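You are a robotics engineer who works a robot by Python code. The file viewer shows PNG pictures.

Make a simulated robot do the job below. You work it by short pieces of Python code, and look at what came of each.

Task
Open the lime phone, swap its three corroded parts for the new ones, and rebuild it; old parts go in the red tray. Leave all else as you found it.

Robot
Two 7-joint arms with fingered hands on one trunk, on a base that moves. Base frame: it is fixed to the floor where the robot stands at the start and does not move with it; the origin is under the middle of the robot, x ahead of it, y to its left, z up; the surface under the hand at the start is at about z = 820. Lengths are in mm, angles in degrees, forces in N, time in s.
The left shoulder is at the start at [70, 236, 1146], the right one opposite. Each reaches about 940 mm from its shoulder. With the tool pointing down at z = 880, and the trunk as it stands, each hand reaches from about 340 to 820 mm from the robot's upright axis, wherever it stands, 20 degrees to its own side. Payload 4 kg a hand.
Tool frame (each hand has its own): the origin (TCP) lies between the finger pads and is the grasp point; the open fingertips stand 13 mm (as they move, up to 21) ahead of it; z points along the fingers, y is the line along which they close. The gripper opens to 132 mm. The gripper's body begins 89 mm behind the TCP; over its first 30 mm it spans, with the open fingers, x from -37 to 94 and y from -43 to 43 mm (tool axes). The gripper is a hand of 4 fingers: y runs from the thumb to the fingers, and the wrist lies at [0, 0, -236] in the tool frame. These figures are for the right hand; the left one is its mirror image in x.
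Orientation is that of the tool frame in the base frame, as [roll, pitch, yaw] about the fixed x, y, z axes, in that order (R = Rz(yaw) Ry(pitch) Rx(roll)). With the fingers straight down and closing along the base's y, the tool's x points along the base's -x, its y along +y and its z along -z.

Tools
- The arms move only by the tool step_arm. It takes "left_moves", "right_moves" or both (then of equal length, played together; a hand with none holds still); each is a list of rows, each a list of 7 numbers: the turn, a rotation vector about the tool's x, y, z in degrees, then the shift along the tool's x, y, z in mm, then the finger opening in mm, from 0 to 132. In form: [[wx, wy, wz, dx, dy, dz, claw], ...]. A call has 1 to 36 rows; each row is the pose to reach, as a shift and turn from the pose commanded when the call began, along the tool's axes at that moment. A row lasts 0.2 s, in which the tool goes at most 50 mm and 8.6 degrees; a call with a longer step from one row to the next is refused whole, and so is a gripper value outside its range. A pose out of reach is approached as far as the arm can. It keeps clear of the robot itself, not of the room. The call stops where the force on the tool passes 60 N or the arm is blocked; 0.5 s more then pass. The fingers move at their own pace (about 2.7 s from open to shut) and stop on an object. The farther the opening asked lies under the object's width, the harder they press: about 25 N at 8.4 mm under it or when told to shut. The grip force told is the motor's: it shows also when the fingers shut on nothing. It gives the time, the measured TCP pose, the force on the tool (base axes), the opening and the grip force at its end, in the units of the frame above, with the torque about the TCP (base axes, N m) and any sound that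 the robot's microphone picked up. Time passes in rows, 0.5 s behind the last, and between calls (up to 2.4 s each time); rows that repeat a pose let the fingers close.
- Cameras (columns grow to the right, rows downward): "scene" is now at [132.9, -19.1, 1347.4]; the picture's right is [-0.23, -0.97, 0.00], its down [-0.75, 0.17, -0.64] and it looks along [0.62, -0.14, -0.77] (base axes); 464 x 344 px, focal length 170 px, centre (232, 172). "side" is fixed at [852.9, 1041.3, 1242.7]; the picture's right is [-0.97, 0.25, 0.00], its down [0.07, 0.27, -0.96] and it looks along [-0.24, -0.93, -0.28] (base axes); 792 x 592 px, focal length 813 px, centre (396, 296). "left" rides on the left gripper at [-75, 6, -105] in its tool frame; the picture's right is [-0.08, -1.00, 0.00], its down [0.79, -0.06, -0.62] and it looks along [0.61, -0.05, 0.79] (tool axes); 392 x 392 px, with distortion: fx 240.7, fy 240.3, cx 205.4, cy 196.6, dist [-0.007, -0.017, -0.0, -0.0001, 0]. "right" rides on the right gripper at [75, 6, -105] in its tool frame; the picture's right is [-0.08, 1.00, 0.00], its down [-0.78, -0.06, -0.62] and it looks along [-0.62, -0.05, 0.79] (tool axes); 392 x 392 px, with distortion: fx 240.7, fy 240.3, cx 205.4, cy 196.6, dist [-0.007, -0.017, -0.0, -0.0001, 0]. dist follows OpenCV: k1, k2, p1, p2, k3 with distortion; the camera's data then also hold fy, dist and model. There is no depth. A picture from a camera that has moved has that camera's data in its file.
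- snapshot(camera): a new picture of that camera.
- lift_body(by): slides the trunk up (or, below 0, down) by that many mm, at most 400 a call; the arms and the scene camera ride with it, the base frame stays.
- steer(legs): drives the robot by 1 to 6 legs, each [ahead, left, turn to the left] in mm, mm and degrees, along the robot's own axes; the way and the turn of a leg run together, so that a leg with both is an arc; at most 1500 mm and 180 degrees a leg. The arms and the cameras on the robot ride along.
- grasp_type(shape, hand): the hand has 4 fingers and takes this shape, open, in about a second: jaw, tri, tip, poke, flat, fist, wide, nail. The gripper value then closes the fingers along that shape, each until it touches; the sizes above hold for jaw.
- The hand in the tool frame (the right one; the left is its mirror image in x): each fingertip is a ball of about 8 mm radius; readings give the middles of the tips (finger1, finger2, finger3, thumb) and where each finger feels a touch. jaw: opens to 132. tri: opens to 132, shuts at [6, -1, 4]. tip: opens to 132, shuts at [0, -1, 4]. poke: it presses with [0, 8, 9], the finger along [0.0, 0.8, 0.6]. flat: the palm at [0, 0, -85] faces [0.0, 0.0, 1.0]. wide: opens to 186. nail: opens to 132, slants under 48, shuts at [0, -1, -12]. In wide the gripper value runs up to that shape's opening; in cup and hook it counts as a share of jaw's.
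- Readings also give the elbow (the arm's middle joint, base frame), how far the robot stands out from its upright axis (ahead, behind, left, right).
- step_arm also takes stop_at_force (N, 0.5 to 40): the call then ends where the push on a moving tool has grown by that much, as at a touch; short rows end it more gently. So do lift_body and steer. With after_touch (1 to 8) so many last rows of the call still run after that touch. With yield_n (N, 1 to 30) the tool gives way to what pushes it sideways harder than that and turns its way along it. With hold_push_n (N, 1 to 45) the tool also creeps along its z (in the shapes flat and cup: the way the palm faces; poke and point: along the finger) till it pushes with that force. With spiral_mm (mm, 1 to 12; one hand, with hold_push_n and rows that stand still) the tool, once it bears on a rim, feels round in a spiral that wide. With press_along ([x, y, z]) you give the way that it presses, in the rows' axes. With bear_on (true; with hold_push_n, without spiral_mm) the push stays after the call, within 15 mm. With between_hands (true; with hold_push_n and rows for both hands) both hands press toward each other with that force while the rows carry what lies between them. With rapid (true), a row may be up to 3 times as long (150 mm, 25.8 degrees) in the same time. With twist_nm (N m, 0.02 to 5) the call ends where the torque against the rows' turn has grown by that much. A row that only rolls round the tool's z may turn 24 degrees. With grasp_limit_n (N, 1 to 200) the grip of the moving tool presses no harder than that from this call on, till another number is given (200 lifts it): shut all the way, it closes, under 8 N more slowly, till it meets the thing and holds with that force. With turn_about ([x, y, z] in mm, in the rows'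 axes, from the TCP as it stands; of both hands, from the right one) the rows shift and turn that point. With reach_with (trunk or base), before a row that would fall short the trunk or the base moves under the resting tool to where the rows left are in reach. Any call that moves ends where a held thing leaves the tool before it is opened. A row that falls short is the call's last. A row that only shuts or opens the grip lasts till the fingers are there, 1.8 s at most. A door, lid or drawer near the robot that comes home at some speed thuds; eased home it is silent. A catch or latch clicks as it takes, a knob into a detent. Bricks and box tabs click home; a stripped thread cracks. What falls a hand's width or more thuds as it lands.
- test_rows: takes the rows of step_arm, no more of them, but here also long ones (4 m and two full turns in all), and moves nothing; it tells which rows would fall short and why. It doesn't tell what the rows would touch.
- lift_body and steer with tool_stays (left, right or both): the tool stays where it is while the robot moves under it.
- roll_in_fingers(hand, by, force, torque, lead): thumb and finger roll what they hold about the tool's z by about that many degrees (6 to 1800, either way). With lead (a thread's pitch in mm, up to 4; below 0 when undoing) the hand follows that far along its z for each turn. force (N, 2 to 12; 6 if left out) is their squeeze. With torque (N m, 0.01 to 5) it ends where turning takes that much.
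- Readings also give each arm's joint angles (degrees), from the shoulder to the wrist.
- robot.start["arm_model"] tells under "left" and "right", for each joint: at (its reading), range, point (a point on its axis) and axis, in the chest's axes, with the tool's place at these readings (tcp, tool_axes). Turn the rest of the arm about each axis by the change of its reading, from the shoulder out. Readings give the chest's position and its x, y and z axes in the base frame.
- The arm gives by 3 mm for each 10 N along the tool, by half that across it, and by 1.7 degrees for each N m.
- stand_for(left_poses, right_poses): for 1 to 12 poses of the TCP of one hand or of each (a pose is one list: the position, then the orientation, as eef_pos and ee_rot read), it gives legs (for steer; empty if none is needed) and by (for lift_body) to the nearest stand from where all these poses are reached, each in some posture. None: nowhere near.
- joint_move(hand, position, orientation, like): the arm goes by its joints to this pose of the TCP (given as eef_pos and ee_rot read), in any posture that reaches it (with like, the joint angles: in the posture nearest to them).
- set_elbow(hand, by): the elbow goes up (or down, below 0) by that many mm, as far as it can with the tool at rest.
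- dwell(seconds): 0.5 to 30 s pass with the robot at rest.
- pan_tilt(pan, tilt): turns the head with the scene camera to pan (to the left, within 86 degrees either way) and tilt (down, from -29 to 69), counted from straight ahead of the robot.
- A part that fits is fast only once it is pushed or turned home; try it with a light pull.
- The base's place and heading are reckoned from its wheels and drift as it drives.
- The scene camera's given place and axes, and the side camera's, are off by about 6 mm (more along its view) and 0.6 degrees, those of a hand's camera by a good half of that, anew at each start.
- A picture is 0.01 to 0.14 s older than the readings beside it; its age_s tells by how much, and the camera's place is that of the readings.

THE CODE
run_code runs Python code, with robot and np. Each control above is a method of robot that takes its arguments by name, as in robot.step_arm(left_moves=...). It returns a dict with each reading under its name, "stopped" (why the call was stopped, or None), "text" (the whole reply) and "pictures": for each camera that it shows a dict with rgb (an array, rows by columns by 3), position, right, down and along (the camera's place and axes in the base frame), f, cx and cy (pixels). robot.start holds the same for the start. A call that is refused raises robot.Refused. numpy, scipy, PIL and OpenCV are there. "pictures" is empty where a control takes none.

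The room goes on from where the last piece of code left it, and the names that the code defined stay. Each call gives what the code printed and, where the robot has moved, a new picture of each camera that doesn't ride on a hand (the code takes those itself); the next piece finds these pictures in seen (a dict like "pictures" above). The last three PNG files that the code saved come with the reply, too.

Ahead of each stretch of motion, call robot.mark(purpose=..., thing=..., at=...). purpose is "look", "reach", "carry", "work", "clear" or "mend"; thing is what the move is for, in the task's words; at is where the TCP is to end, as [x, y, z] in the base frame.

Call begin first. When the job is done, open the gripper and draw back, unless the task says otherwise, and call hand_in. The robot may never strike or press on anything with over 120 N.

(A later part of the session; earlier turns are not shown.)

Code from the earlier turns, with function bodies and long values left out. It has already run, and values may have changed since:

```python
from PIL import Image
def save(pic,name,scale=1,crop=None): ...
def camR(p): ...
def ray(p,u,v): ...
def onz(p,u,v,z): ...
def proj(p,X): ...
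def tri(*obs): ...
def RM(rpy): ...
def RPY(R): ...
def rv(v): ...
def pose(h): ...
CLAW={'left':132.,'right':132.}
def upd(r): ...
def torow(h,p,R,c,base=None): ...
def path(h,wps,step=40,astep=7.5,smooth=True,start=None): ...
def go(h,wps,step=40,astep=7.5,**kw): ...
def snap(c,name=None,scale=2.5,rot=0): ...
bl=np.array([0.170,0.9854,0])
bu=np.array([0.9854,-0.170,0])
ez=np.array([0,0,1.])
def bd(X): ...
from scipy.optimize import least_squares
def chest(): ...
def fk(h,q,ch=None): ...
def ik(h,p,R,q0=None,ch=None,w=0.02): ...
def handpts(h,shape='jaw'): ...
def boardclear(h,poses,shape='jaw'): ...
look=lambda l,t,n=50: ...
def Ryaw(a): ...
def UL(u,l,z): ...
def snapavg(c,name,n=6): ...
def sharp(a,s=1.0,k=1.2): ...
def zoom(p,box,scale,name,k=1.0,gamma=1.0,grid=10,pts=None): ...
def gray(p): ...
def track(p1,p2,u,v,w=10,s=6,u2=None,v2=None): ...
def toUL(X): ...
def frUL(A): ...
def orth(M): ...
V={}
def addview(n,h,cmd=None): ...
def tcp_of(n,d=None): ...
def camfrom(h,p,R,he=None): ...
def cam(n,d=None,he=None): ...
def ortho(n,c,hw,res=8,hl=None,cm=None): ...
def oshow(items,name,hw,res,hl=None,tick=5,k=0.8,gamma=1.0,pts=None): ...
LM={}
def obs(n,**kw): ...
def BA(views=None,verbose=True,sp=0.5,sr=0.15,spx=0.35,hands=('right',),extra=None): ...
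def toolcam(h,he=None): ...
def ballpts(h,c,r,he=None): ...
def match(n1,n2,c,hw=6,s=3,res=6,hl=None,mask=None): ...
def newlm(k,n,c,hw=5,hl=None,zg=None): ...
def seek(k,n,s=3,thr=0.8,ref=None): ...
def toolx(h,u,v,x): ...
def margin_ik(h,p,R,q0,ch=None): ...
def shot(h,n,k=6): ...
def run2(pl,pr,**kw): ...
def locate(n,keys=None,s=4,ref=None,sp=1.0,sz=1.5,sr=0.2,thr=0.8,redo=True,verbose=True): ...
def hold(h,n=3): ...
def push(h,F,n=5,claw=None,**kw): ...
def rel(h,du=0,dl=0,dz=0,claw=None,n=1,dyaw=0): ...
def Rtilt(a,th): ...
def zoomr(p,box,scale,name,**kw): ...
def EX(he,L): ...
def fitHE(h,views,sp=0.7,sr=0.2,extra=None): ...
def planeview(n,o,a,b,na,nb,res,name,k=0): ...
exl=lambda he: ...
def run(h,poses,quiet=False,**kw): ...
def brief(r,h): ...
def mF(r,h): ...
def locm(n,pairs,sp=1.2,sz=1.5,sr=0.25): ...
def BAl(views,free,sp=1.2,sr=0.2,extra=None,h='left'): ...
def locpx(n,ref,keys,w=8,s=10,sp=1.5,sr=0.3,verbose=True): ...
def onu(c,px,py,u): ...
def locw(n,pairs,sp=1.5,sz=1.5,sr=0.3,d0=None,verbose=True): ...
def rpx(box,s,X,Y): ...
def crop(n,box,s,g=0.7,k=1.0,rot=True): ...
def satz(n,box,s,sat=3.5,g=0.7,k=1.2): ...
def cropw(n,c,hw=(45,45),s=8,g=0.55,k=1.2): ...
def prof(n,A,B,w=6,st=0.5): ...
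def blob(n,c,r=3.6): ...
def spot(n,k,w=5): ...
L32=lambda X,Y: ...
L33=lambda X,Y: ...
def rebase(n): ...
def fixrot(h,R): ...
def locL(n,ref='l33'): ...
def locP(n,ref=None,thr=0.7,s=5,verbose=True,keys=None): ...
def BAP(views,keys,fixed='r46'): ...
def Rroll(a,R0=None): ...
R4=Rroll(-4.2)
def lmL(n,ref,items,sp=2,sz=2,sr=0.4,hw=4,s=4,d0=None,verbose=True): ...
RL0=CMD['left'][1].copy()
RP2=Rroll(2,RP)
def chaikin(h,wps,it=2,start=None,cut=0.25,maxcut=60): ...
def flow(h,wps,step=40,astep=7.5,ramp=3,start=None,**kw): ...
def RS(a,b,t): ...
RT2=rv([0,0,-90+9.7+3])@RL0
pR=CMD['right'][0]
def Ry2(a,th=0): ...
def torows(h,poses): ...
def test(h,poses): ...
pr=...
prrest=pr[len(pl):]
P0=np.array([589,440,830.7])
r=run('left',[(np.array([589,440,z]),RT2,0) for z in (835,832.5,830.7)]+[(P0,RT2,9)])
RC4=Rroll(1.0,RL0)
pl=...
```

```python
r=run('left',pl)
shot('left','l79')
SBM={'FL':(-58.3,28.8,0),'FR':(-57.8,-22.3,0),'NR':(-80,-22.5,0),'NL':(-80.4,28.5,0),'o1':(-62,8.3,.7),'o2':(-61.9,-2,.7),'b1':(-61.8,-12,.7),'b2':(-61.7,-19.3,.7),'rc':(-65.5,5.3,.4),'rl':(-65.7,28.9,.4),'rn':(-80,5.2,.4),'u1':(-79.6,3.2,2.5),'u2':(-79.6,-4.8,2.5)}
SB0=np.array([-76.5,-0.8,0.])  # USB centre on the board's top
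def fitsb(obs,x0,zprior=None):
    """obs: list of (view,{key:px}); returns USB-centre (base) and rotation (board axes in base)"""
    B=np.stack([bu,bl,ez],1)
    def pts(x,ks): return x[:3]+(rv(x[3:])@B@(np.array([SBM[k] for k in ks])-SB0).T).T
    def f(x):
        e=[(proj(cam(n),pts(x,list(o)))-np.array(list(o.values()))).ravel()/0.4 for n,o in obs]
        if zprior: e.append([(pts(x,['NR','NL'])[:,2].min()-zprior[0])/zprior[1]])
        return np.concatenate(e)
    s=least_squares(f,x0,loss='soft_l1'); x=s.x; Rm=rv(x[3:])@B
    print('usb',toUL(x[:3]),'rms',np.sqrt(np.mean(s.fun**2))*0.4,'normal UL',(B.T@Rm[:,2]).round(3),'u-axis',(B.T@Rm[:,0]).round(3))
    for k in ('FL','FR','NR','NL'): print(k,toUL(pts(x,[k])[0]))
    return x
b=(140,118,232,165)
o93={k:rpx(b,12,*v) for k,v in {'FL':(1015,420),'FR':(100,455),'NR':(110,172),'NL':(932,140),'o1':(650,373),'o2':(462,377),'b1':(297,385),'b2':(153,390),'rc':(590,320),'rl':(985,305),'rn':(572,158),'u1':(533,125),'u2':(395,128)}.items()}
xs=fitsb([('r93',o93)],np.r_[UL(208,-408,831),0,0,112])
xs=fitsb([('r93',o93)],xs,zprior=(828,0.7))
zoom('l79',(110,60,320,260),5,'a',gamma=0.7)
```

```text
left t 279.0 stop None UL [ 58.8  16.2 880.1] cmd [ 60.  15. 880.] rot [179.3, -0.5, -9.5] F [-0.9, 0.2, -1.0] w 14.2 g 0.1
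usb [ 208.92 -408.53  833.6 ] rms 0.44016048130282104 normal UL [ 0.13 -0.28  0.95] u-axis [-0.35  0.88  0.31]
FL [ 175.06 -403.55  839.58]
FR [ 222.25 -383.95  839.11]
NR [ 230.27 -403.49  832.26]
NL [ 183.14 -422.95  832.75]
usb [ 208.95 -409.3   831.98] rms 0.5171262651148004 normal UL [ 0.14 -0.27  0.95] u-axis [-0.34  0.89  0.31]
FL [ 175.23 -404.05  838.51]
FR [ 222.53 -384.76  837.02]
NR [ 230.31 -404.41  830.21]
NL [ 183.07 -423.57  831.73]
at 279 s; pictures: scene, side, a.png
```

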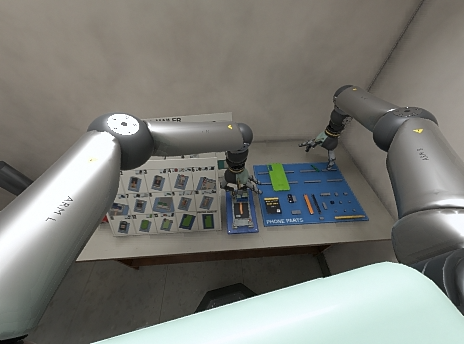

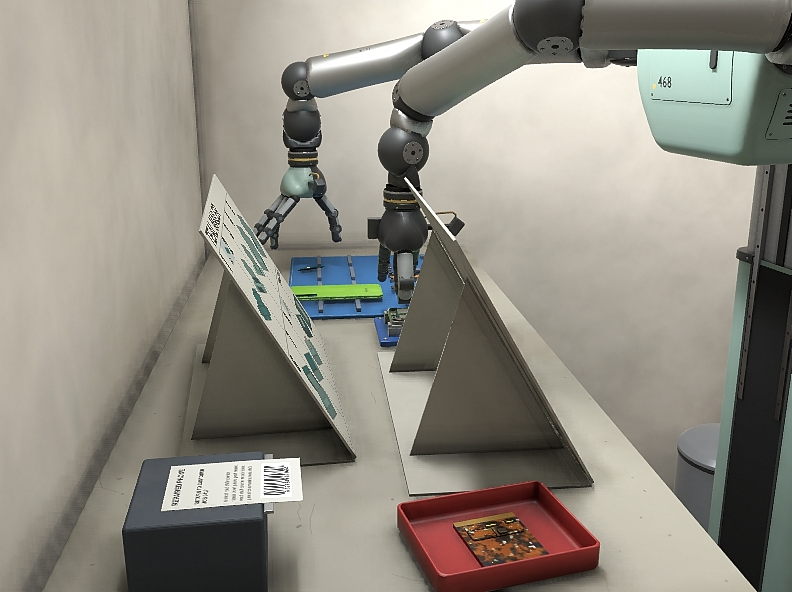

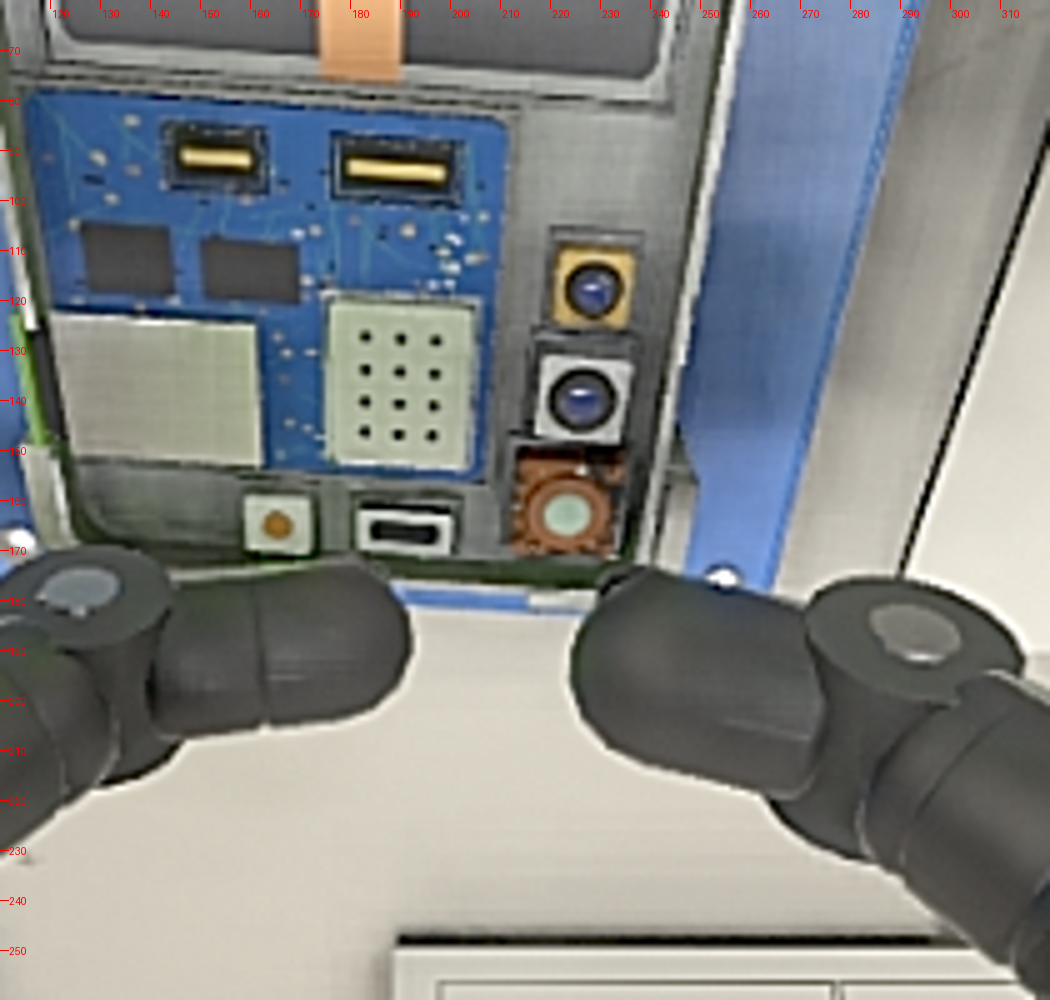

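```python
V['l79']['d']=np.r_[0.5,0.5,0,V['l72']['d'][3:]]
prs=[((254.6,175.2),LM['sTL']),((114,167.7),LM['sTR']),((228.5,117.8),LM['gold']),((226.2,139.6),LM['silv']),((165.5,165),LM['fc']),((191,166.2),LM['ear']),((160,113.8),(38.9,-12.2,850.7)),((135.6,111.8),(38.9,-24.4,850.7))]
locw('l79',prs[:6],sp=2,sz=2,sr=0.5)
oshow([('l79',(58,14,853.4)),('r67',(58,14,853.4))],'a',28,14,hl=28,tick=2,gamma=0.7)
zoom('l79',(195,100,255,185),12,'b',gamma=0.6)
b=(114,103,184,173)
for nm,pl_,pr_ in [('main',(223.5,162.6),rpx(b,9,977-630,370)),('silver',(226.2,139.6),rpx(b,9,918-630,112))]:
    X,e=tri((cam('l79'),*pl_),(cam('r67'),*pr_)); print(nm,toUL(X),e)
```

```text
l79 UL [ 60.67  15.71 879.4 ] cmd [ 59.99  15.   880.  ] drot [ 0.05 -0.66 -0.11] res [0.5 0.7 0.6 0.5 2.8 0.4]
main [ 65.85  26.37 854.93] [0.3, 0.3]
silver [ 50.54  26.34 855.12] [0.53, 0.53]
at 279 s; pictures: a.png, b.png
```

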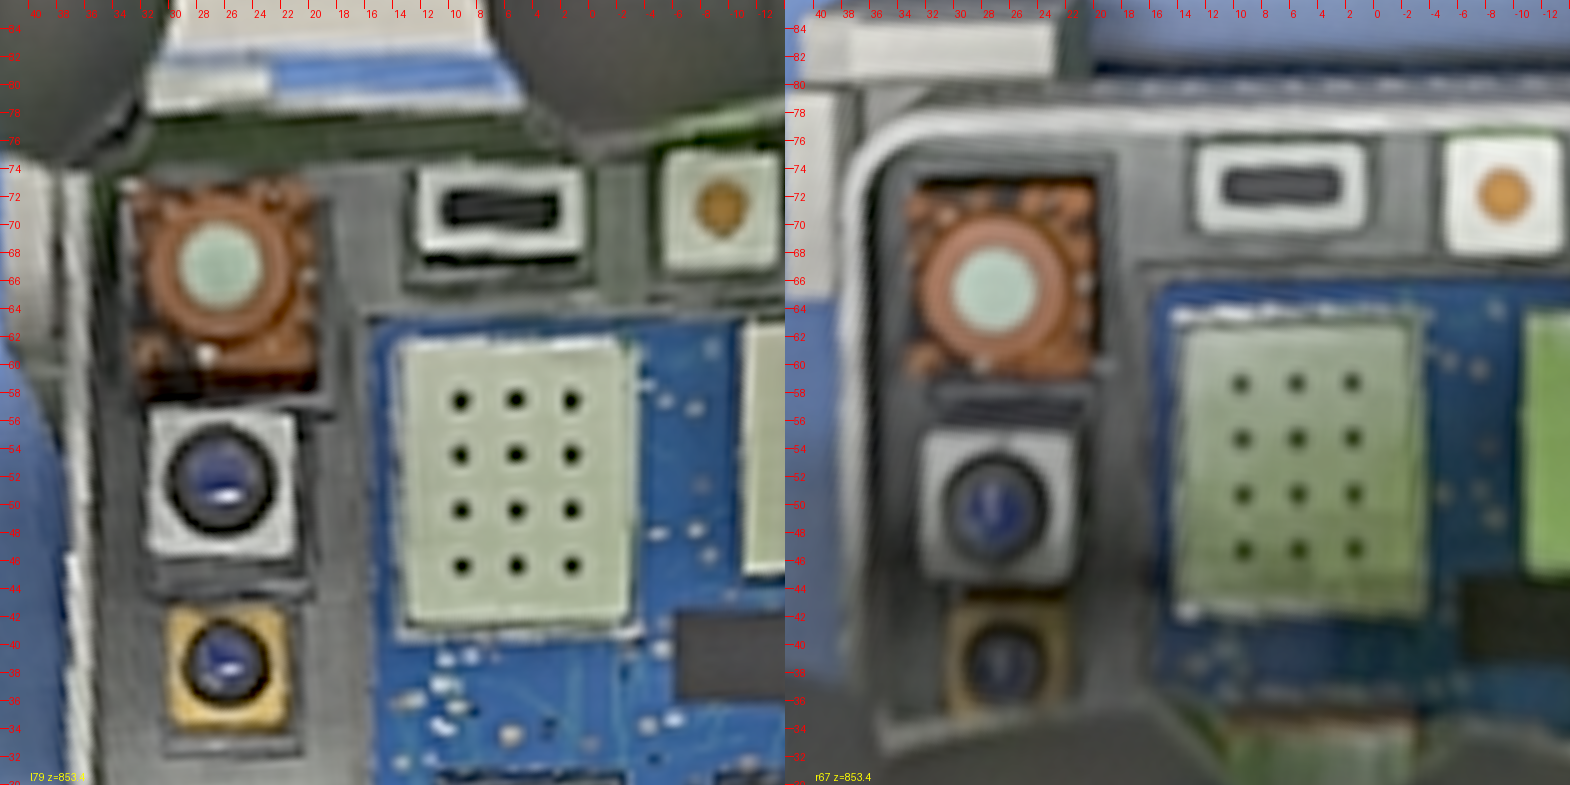

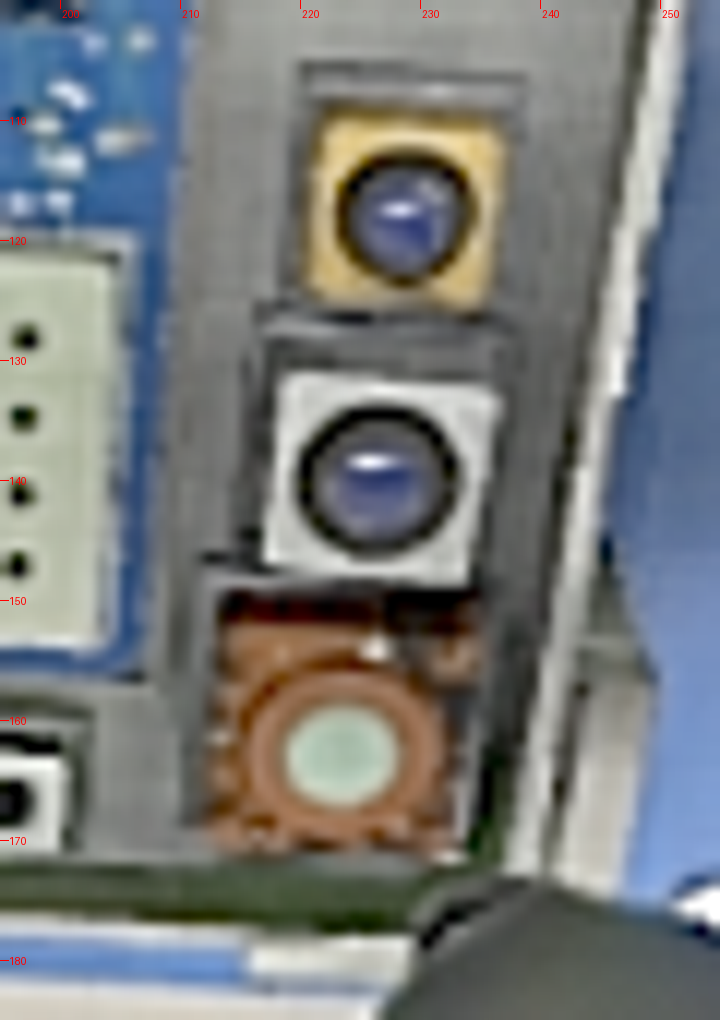

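```python
PL=UL(65.2,26.3,849.6)
robot.mark(purpose='reach',thing='old camera',at=PL.tolist())
r=run('left',flow('left',[(UL(65.2,26.3,866),RC4,15),(UL(65.2,26.3,854.5),RC4,15)],step=7,ramp=1)+[(UL(65.2,26.3,854.5),RC4,15)])
print(r['left_fingertips'])
shot('left','l80')
CAML=[LM['sh1'],LM['sh2'],LM['gold'],LM['silv'],(26,3,850.9),(26,-14,850.9),(38.9,-12.2,850.7),(45,-11,853.2),(40,12,850),LM['sTL']]
lmL('l80','l79',CAML)
zoom('l80',(140,110,290,230),7,'a',gamma=0.6)
```

```text
left t 281.1 stop None UL [ 63.9  27.5 855.5] cmd [ 65.2  26.3 854.5] rot [179.3, -0.5, -9.5] F [0.8, -0.3, -0.7] w 14.2 g 0.1
[[-23.3, 99.6, -9.6], [-0.1, 14.8, -11.4], [23.4, 101.6, -11.7], [0.6, -17.0, -12.3]]
l80 UL [ 65.66  27.31 855.23] cmd [ 65.19  26.3  854.5 ] drot [ 0.18 -0.6   0.07] res [0.1 0.  0.2 0.1 3.8 0.1 0.1 0.3 0.2]
at 281 s; pictures: scene, side, a.png
```

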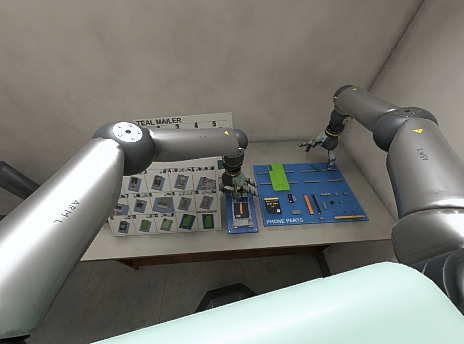

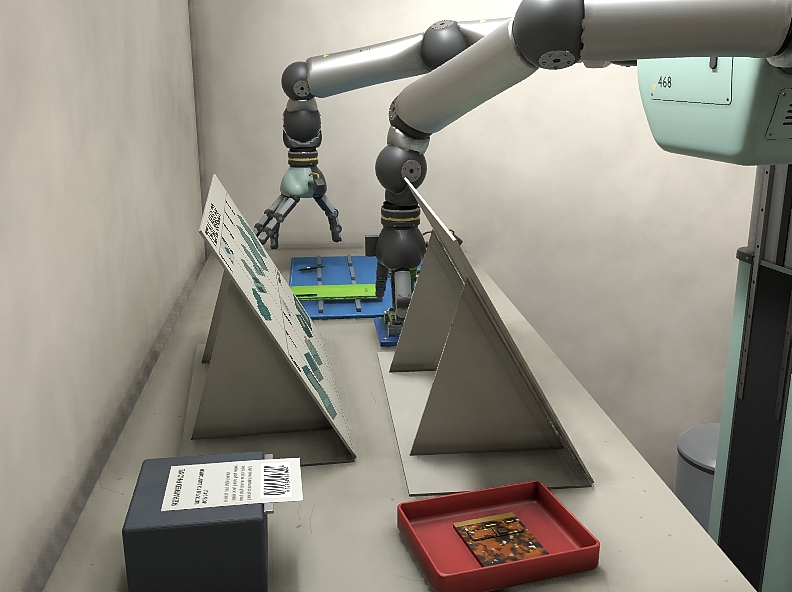

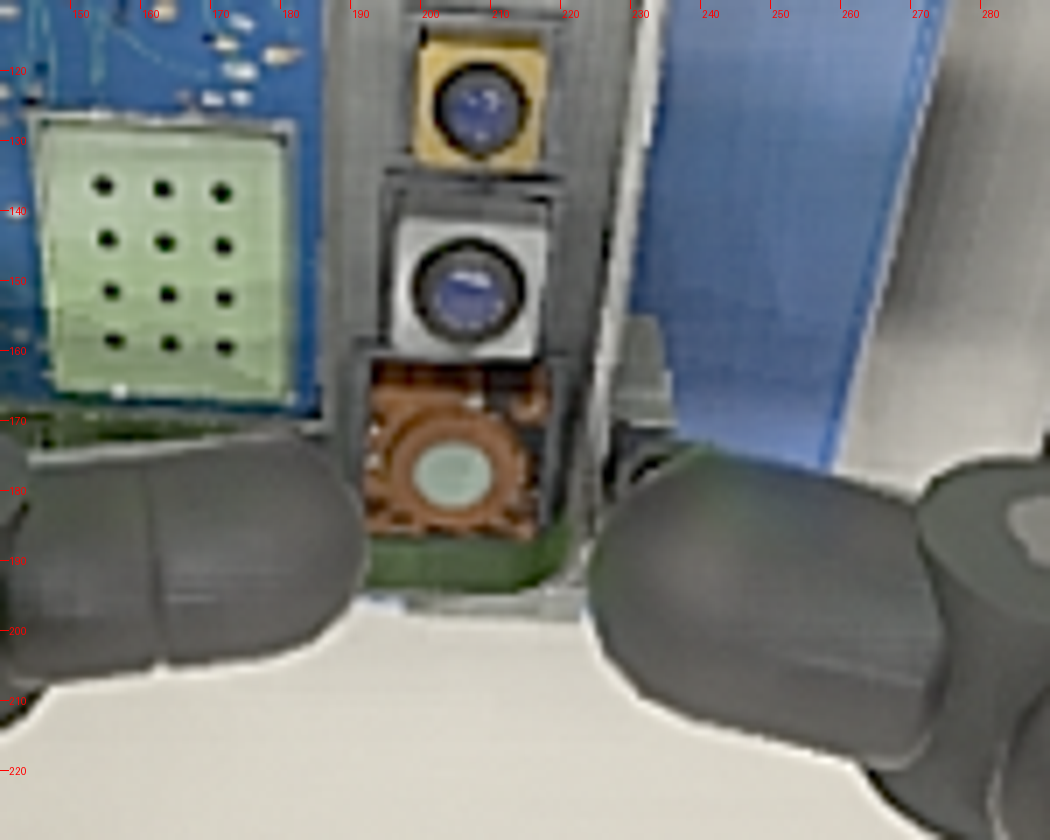

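```python
PL=UL(65.3,26.5,848.4)
robot.mark(purpose='work',thing='old camera',at=PL.tolist())
r=run('left',[(UL(65.3,26.5,z),RC4,15) for z in (852,849.8,848.4,848.4,848.4)])
if not r['stopped'] and mF(r,'left')[2]<3:
    r=run('left',[(PL,RC4,8)]*4,grasp_limit_n=7.5)
print(r['left_fingertips'])
shot('left','l81'); lmL('l81','l80',CAML)
zoom('l81',(140,110,290,230),7,'a',gamma=0.6)
```

```text
left t 282.2 stop None UL [ 64.8  26.4 849.5] cmd [ 65.3  26.5 848.4] rot [179.3, -0.5, -9.5] F [0.0, 0.0, 0.9] w 14.2 g 0.1
    left_mean force: [-0.48, 0.12, -0.09] | right_mean force: [-0.06, 0.19, 0.04]
left t 284.1 stop None UL [ 64.8  26.4 849.9] cmd [ 65.3  26.5 848.4] rot [179.3, -0.5, -9.5] F [0.3, 0.4, 1.9] w 10.7 g 7.6
    left_mean force: [0.06, 0.76, 0.47] | left_touch: [-, [-0.7, 6.9, -3.6], -, [1.9, -11.2, -3.0]] | right_mean force: [0.09, -0.09, -0.08] | heard: pop
[[-23.0, 82.2, 2.5], [0.2, 11.8, -12.2], [23.4, 82.8, 2.0], [0.2, -15.9, -11.7]]
l81 UL [ 65.89  27.41 851.17] cmd [ 65.29  26.5  848.4 ] drot [ 1.47 -2.09  0.77] res [0.6 0.3 0.1 0.6 0.3 0.2 0.2 0.2 0.1 3. ]
at 284 s; pictures: scene, side, a.png
```

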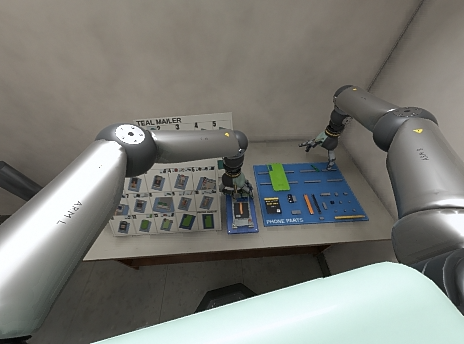

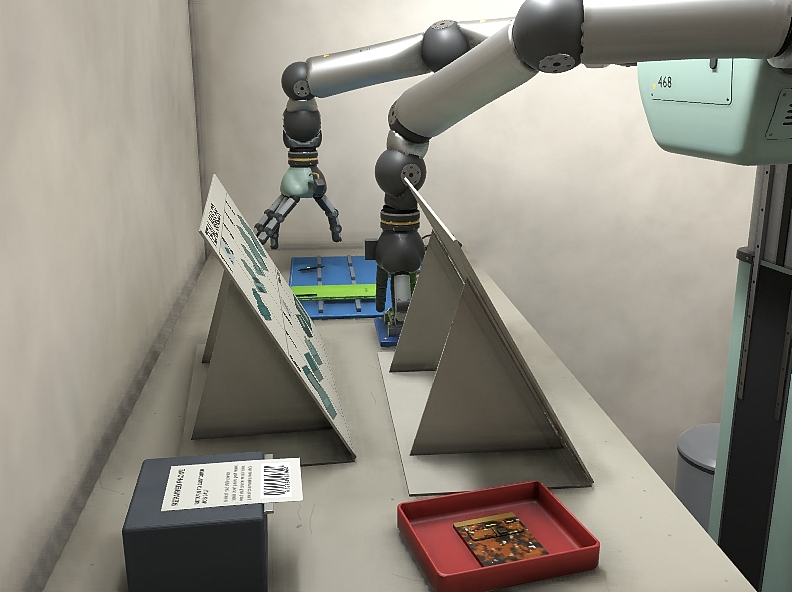

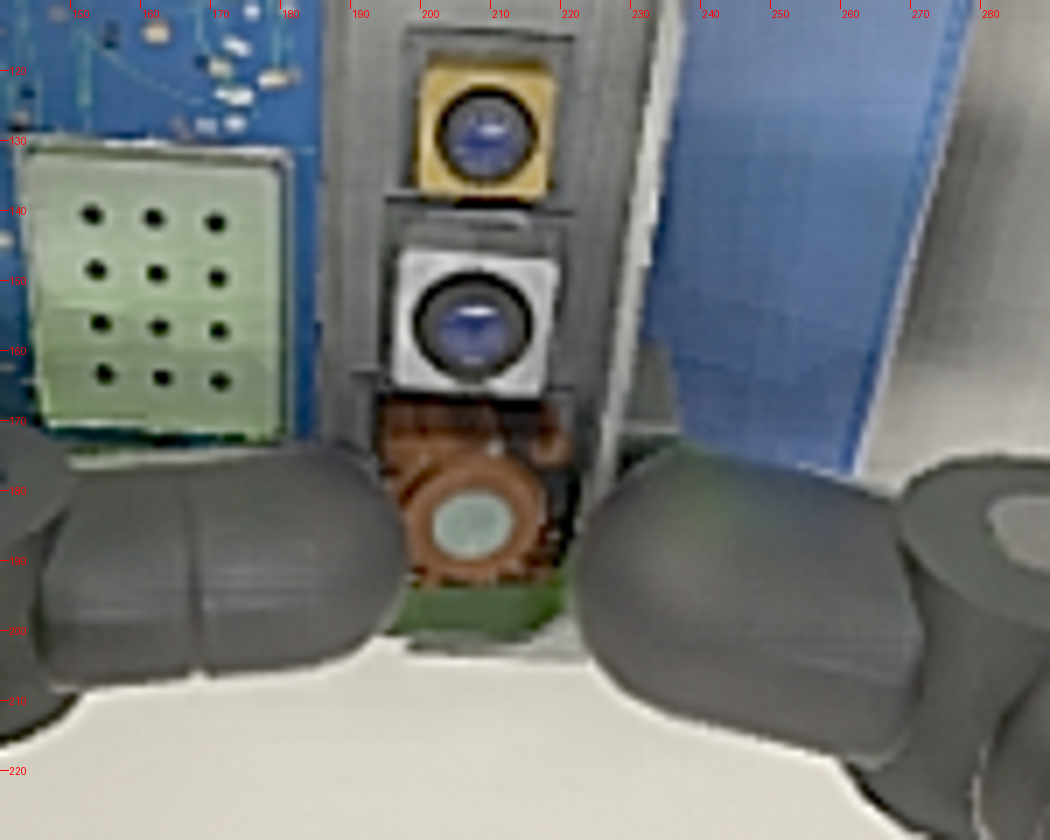

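```python
robot.mark(purpose='reach',thing='old camera',at=UL(65.3,24.5,851).tolist())
r=run('left',[(PL,RC4,15),(UL(65.3,26.5,851),RC4,15),(UL(65.3,26.3,854.5),RC4,15),(UL(65.3,26.3,854.5),RC4,15)])
shot('left','l82'); lmL('l82','l80',CAML[:9],sr=0.1)
for px in [(204.5,177.8),(206.8,151.4),(208.5,125.4),(207.7,167.3),(193.3,175),(163.5,144.8)]:
    print(px,track(V['l80'],V['l82'],*px,w=4,s=6))
Image.fromarray(np.concatenate([crop('l80',(180,135,240,205),11,g=0.6,rot=False),crop('l82',(180,135,240,205),11,g=0.6,rot=False)],1)).save('a.png')
```

```text
left t 285.8 stop None UL [ 63.8  28.4 854.4] cmd [ 65.3  26.3 854.5] rot [179.3, -0.5, -9.5] F [0.3, -0.3, -0.3] w 14.8 g 0.1
l82 UL [ 65.7   27.3  854.92] cmd [ 65.29  26.3  854.5 ] drot [ 0.17 -0.6   0.07] res [0.  0.  0.  0.1 0.  0.1 0.  0.1 0. ]
(204.5, 177.8) (array([205.  , 179.43]), 0.9280688762664795)
(206.8, 151.4) (array([206.8 , 151.78]), 0.9056823253631592)
(208.5, 125.4) (array([208.  , 126.53]), 0.6920909881591797)
(207.7, 167.3) (array([208.57, 168.93]), 0.9053378105163574)
(193.3, 175) (array([194.05, 176.62]), 0.8886200189590454)
(163.5, 144.8) (array([163.5 , 145.05]), 0.9968240857124329)
at 286 s; pictures: scene, side, a.png
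```

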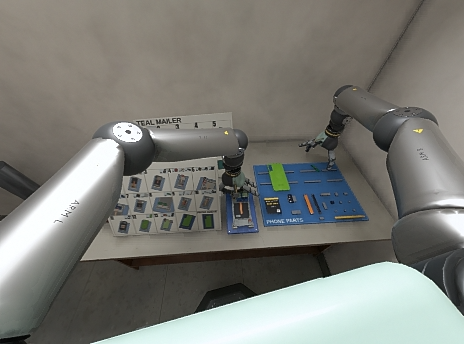

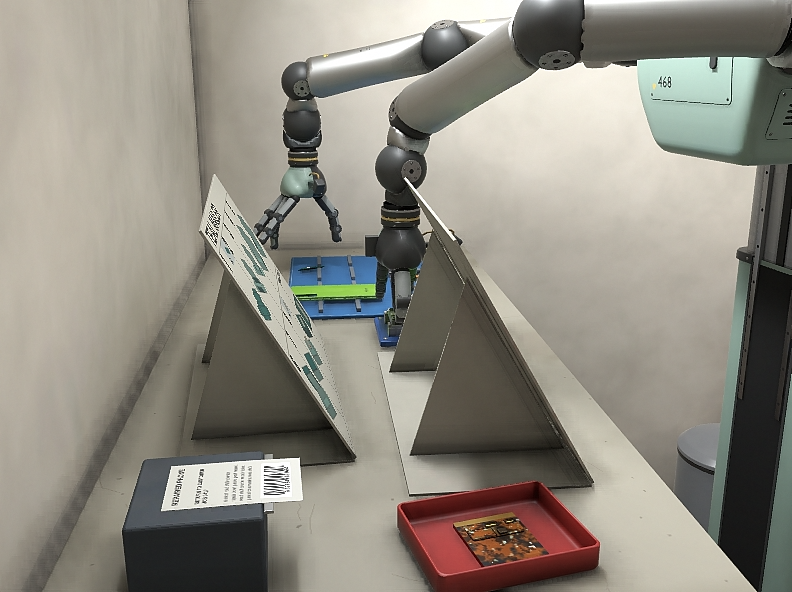

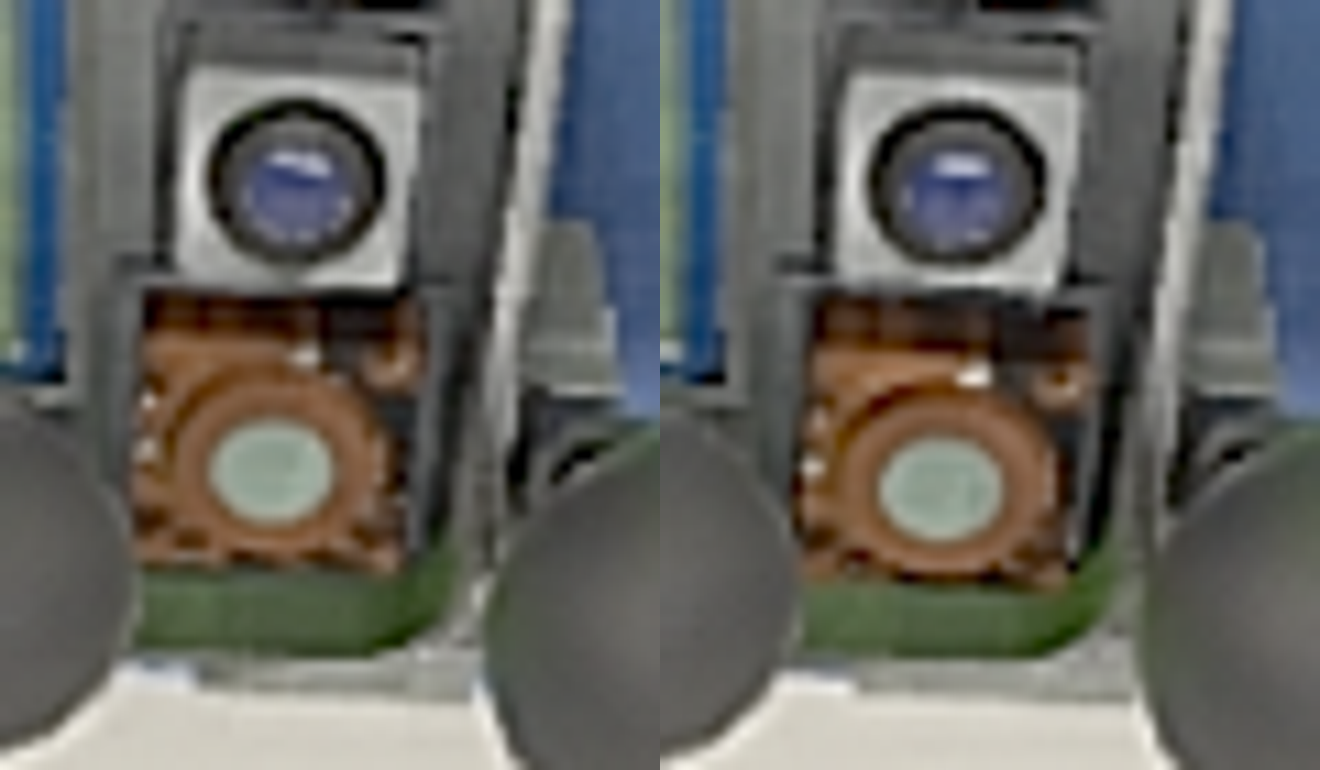

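```python
RC5=Rroll(4.0,RC4); PL=UL(65.3,24.8,849.7)
robot.mark(purpose='reach',thing='old camera',at=PL.tolist())
r=run('left',[(UL(65.3,25.4,854),RS(RC4,RC5,0.5),10.5),(UL(65.3,24.8,853),RC5,10.5),(UL(65.3,24.8,851.3),RC5,10.5)]+[(PL,RC5,10.5)]*3)
shot('left','l83'); lmL('l83','l80',CAML[:9],sr=0.1)
print(r['left_fingertips'])
Image.fromarray(crop('l83',(165,135,255,215),11,g=0.6,rot=False)).save('a.png')
```

```text
left t 287.5 stop None UL [ 64.   26.  851.1] cmd [ 65.3  24.8 849.7] rot [-176.4, -0.5, -9.7] F [0.0, 0.0, 2.8] w 11.2 g 0.0
    left_mean force: [0.14, 0.27, 1.66] | left_touch: [-, -, -, [-4.9, -9.8, -4.3]] | right_mean force: [0.19, 0.05, -0.04]
l83 UL [ 66.62  25.81 850.06] cmd [ 65.29  24.8  849.7 ] drot [ 0.19 -0.61  0.02] res [0.1 0.1 0.2 0.1 0.1 0.2 0.2 0.1 0.1]
[[-23.1, 101.3, -10.6], [0.3, 13.1, -10.9], [23.0, 101.8, -12.1], [0.4, -14.7, -12.9]]
at 288 s; pictures: scene, side, a.png
```

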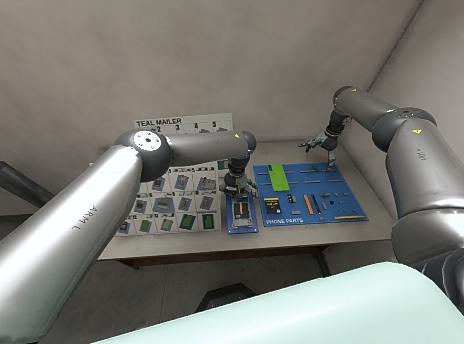

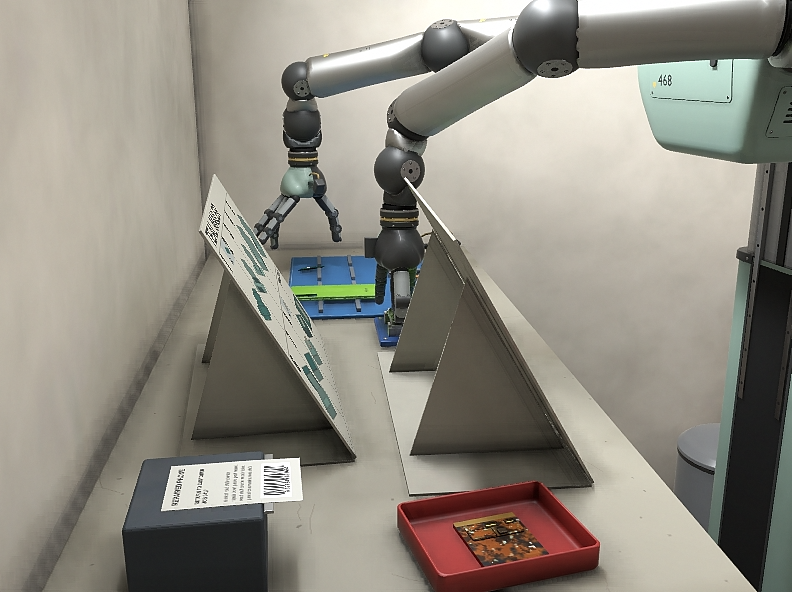

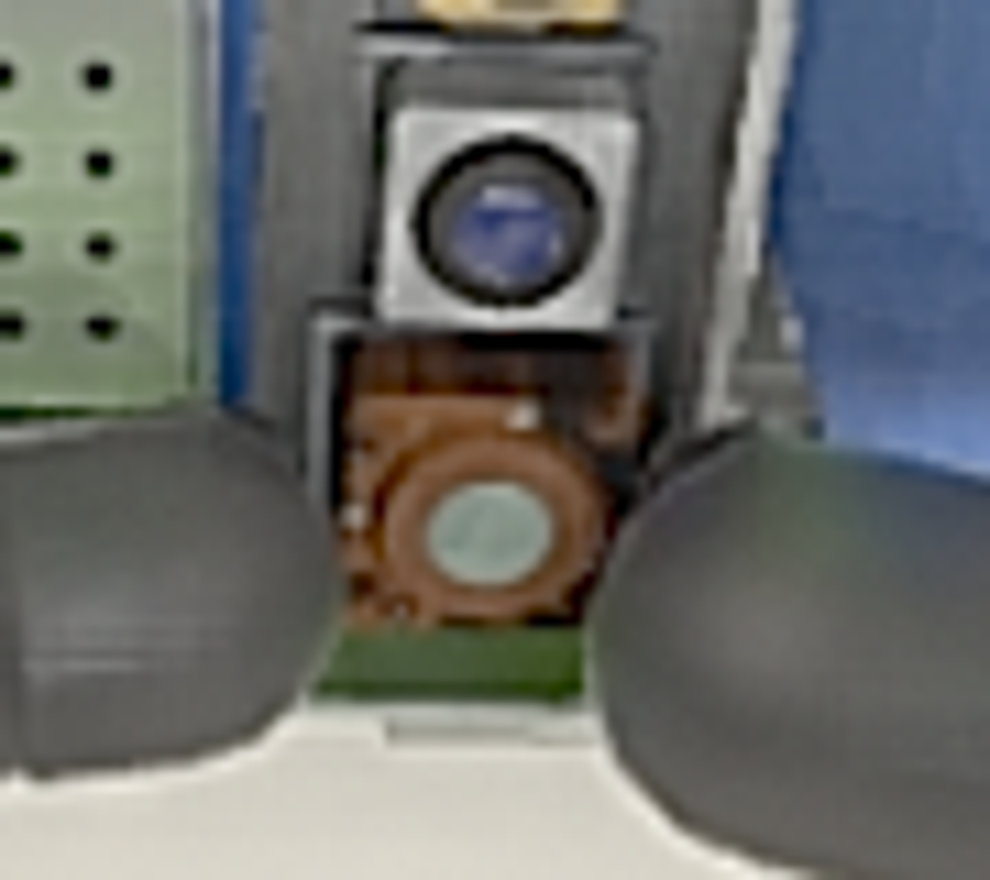

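```python
r=run('left',[(PL,RC5,0)]*5,grasp_limit_n=4.5)
shot('left','l84')
print(r['left_fingertips'])
if not r['stopped'] and r['left_width']>2.5:
    robot.mark(purpose='carry',thing='old camera',at=UL(64,24,862).tolist())
    r=run('left',[(UL(65.3,24.8,z),RC5,0) for z in (850.5,851.5,853,855.5,858.5,862)])
    print(r['left_fingertips'])
shot('left','l85')
Image.fromarray(np.concatenate([crop('l84',(170,125,250,215),8,g=0.6,rot=False),crop('l85',(170,125,250,215),8,g=0.6,rot=False)],1)).save('a.png')
```

```text
left t 289.3 stop None UL [ 63.9  26.  851.3] cmd [ 65.3  24.8 849.7] rot [-176.2, -0.5, -9.7] F [-0.1, 0.9, 2.4] w 7.5 g 4.6
    left_mean force: [0.37, 0.5, 2.62] | left_touch: [-, [2.0, 6.4, -2.8], -, [-0.5, -9.2, -4.4]] | right_mean force: [0.08, 0.15, 0.05]
[[-22.9, 85.7, -0.4], [-0.1, 11.0, -11.0], [22.4, 85.0, 0.0], [0.2, -12.6, -13.0]]
left t 291.0 stop None UL [ 63.9  24.9 861.6] cmd [ 65.3  24.8 862. ] rot [-176.4, -0.5, -9.5] F [0.7, 0.2, -0.7] w 6.5 g 5.0
    left_touch: [-, [1.7, 5.3, -3.1], -, [2.7, -8.4, -3.6]]
[[-22.7, 85.1, 0.3], [-0.1, 11.0, -11.0], [23.0, 84.1, 1.5], [0.1, -14.6, -12.0]]
at 291 s; pictures: scene, side, a.png
```

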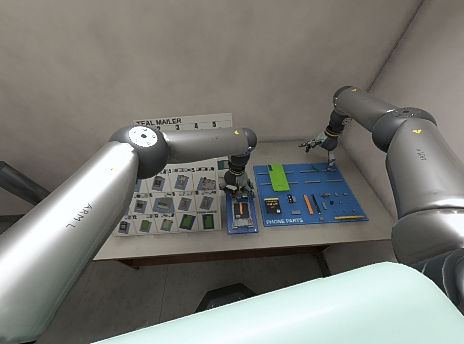

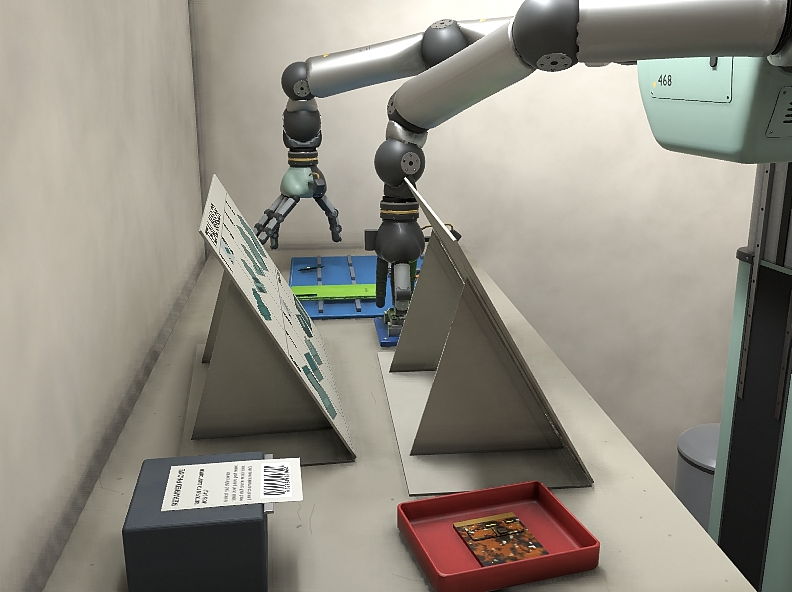

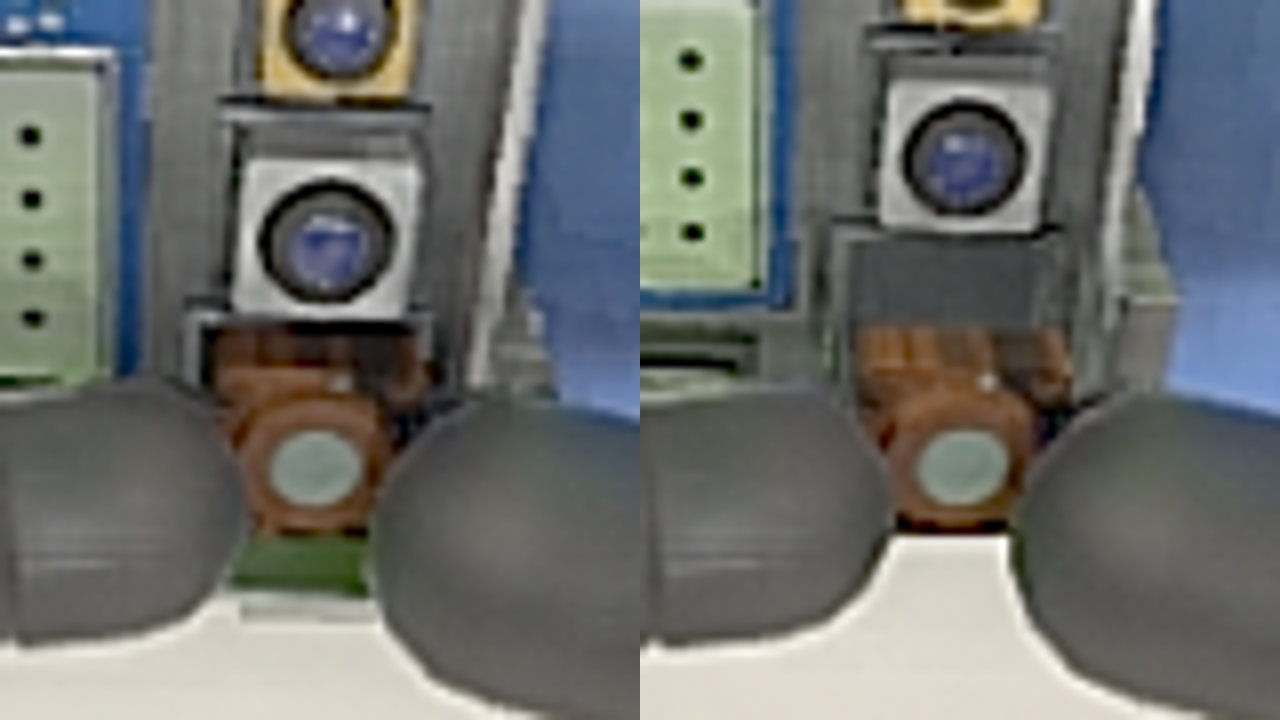

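```python
upd(robot.grasp_type(shape='nail',hand='right')); CLAW['right']=132
yawb=np.degrees(np.arctan2(0.885,-0.345)); print(yawb)   # direction of the board's far (socket) side in UL
def Rgrip(dirang,tilt=0,roll=0):
    """right hand: camera side toward dirang (UL), that side raised by tilt; roll<0 lowers the thumb side"""
    R=Ryaw(dirang+180); x=R[:,0]; y=R[:,1]
    R=rv(tilt*y*np.sign(np.cross(y,x)[2]))@R
    return rv(roll*R[:,0])@R
print(np.abs(Rgrip(0.3,0,-4.2)-R4).max())
RSB=Rgrip(yawb,12,-3); print(RSB[:,0]@ez,RSB[:,1]@ez)
PSB=UL(208.9,-409.5,830.5)+RSB[:,0]*2.5+RSB[:,1]*0.9+RSB[:,2]*1.9
PT=np.array([589,470,845.])
pl=flow('left',[(UL(55,10,900),RC4,0),(UL(-30,-5,965),RL0,0),(UL(-75,10,1030),RL0,0),(UL(-75,500,1035),RS(RL0,RT2,0.85),0),(UL(-20,625,1000),RT2,0),(PT+ez*60,RT2,0),(PT,RT2,0)],step=44)
pr=flow('right',[(PSB-RSB[:,2]*45,RSB,50),(PSB-RSB[:,2]*25,RSB,12),(PSB-RSB[:,2]*13,RSB,9)],step=3.5,astep=2,ramp=2)
print(len(pl),len(pr)); print(test('right',pr))
robot.mark(purpose='carry',thing='old camera',at=[589,470,831])
r=run2(pl,pr)
shot('right','r94'); shot('left','l86')
print(r['left_fingertips'],r['right_fingertips'])
zoomr('r94',(130,110,280,230),7,'a',gamma=0.7)
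zoom('l86',(100,80,320,280),4,'b',gamma=0.7,grid=20)
```

```text
111.29735404903377
0.00036843513858062134
0.20791169081775934 0.05119229003114505
26 20
every row is in reach
right fingertips at the last pose, as now bent (base frame): [[699.0, -535.0, 864.0], [675.0, -559.0, 841.0], [708.0, -579.0, 855.0], [528.0, -587.0, 834.0]]
left t 298.2 stop None UL [ 17.8 617.6 845.9] cmd [ 19.3 617.7 845. ] rot [178.6, -0.3, -86.9] F [0.0, 0.2, -0.2] w 6.3 g 4.9
    left_touch: [-, [2.7, 6.4, -3.8], -, [3.0, -6.6, -3.8]]
right t 298.2 stop None UL [ 210.3 -408.   841.1] cmd [ 209.1 -409.2  841.9] rot [176.9, -12.1, 101.4] F [0.4, 0.5, 0.5] w 8.9 g 0.0
    left_touch: [-, [2.7, 6.4, -3.8], -, [3.0, -6.6, -3.8]]
[[-22.7, 85.1, 0.3], [-0.1, 11.0, -11.0], [23.0, 84.1, 1.5], [-0.4, -12.5, -12.3]] [[22.6, 101.6, -11.5], [0.3, 12.0, -11.4], [-22.2, 102.8, -12.0], [0.7, -14.3, -12.2]]
at 298 s; pictures: scene, side, a.png, b.png
```

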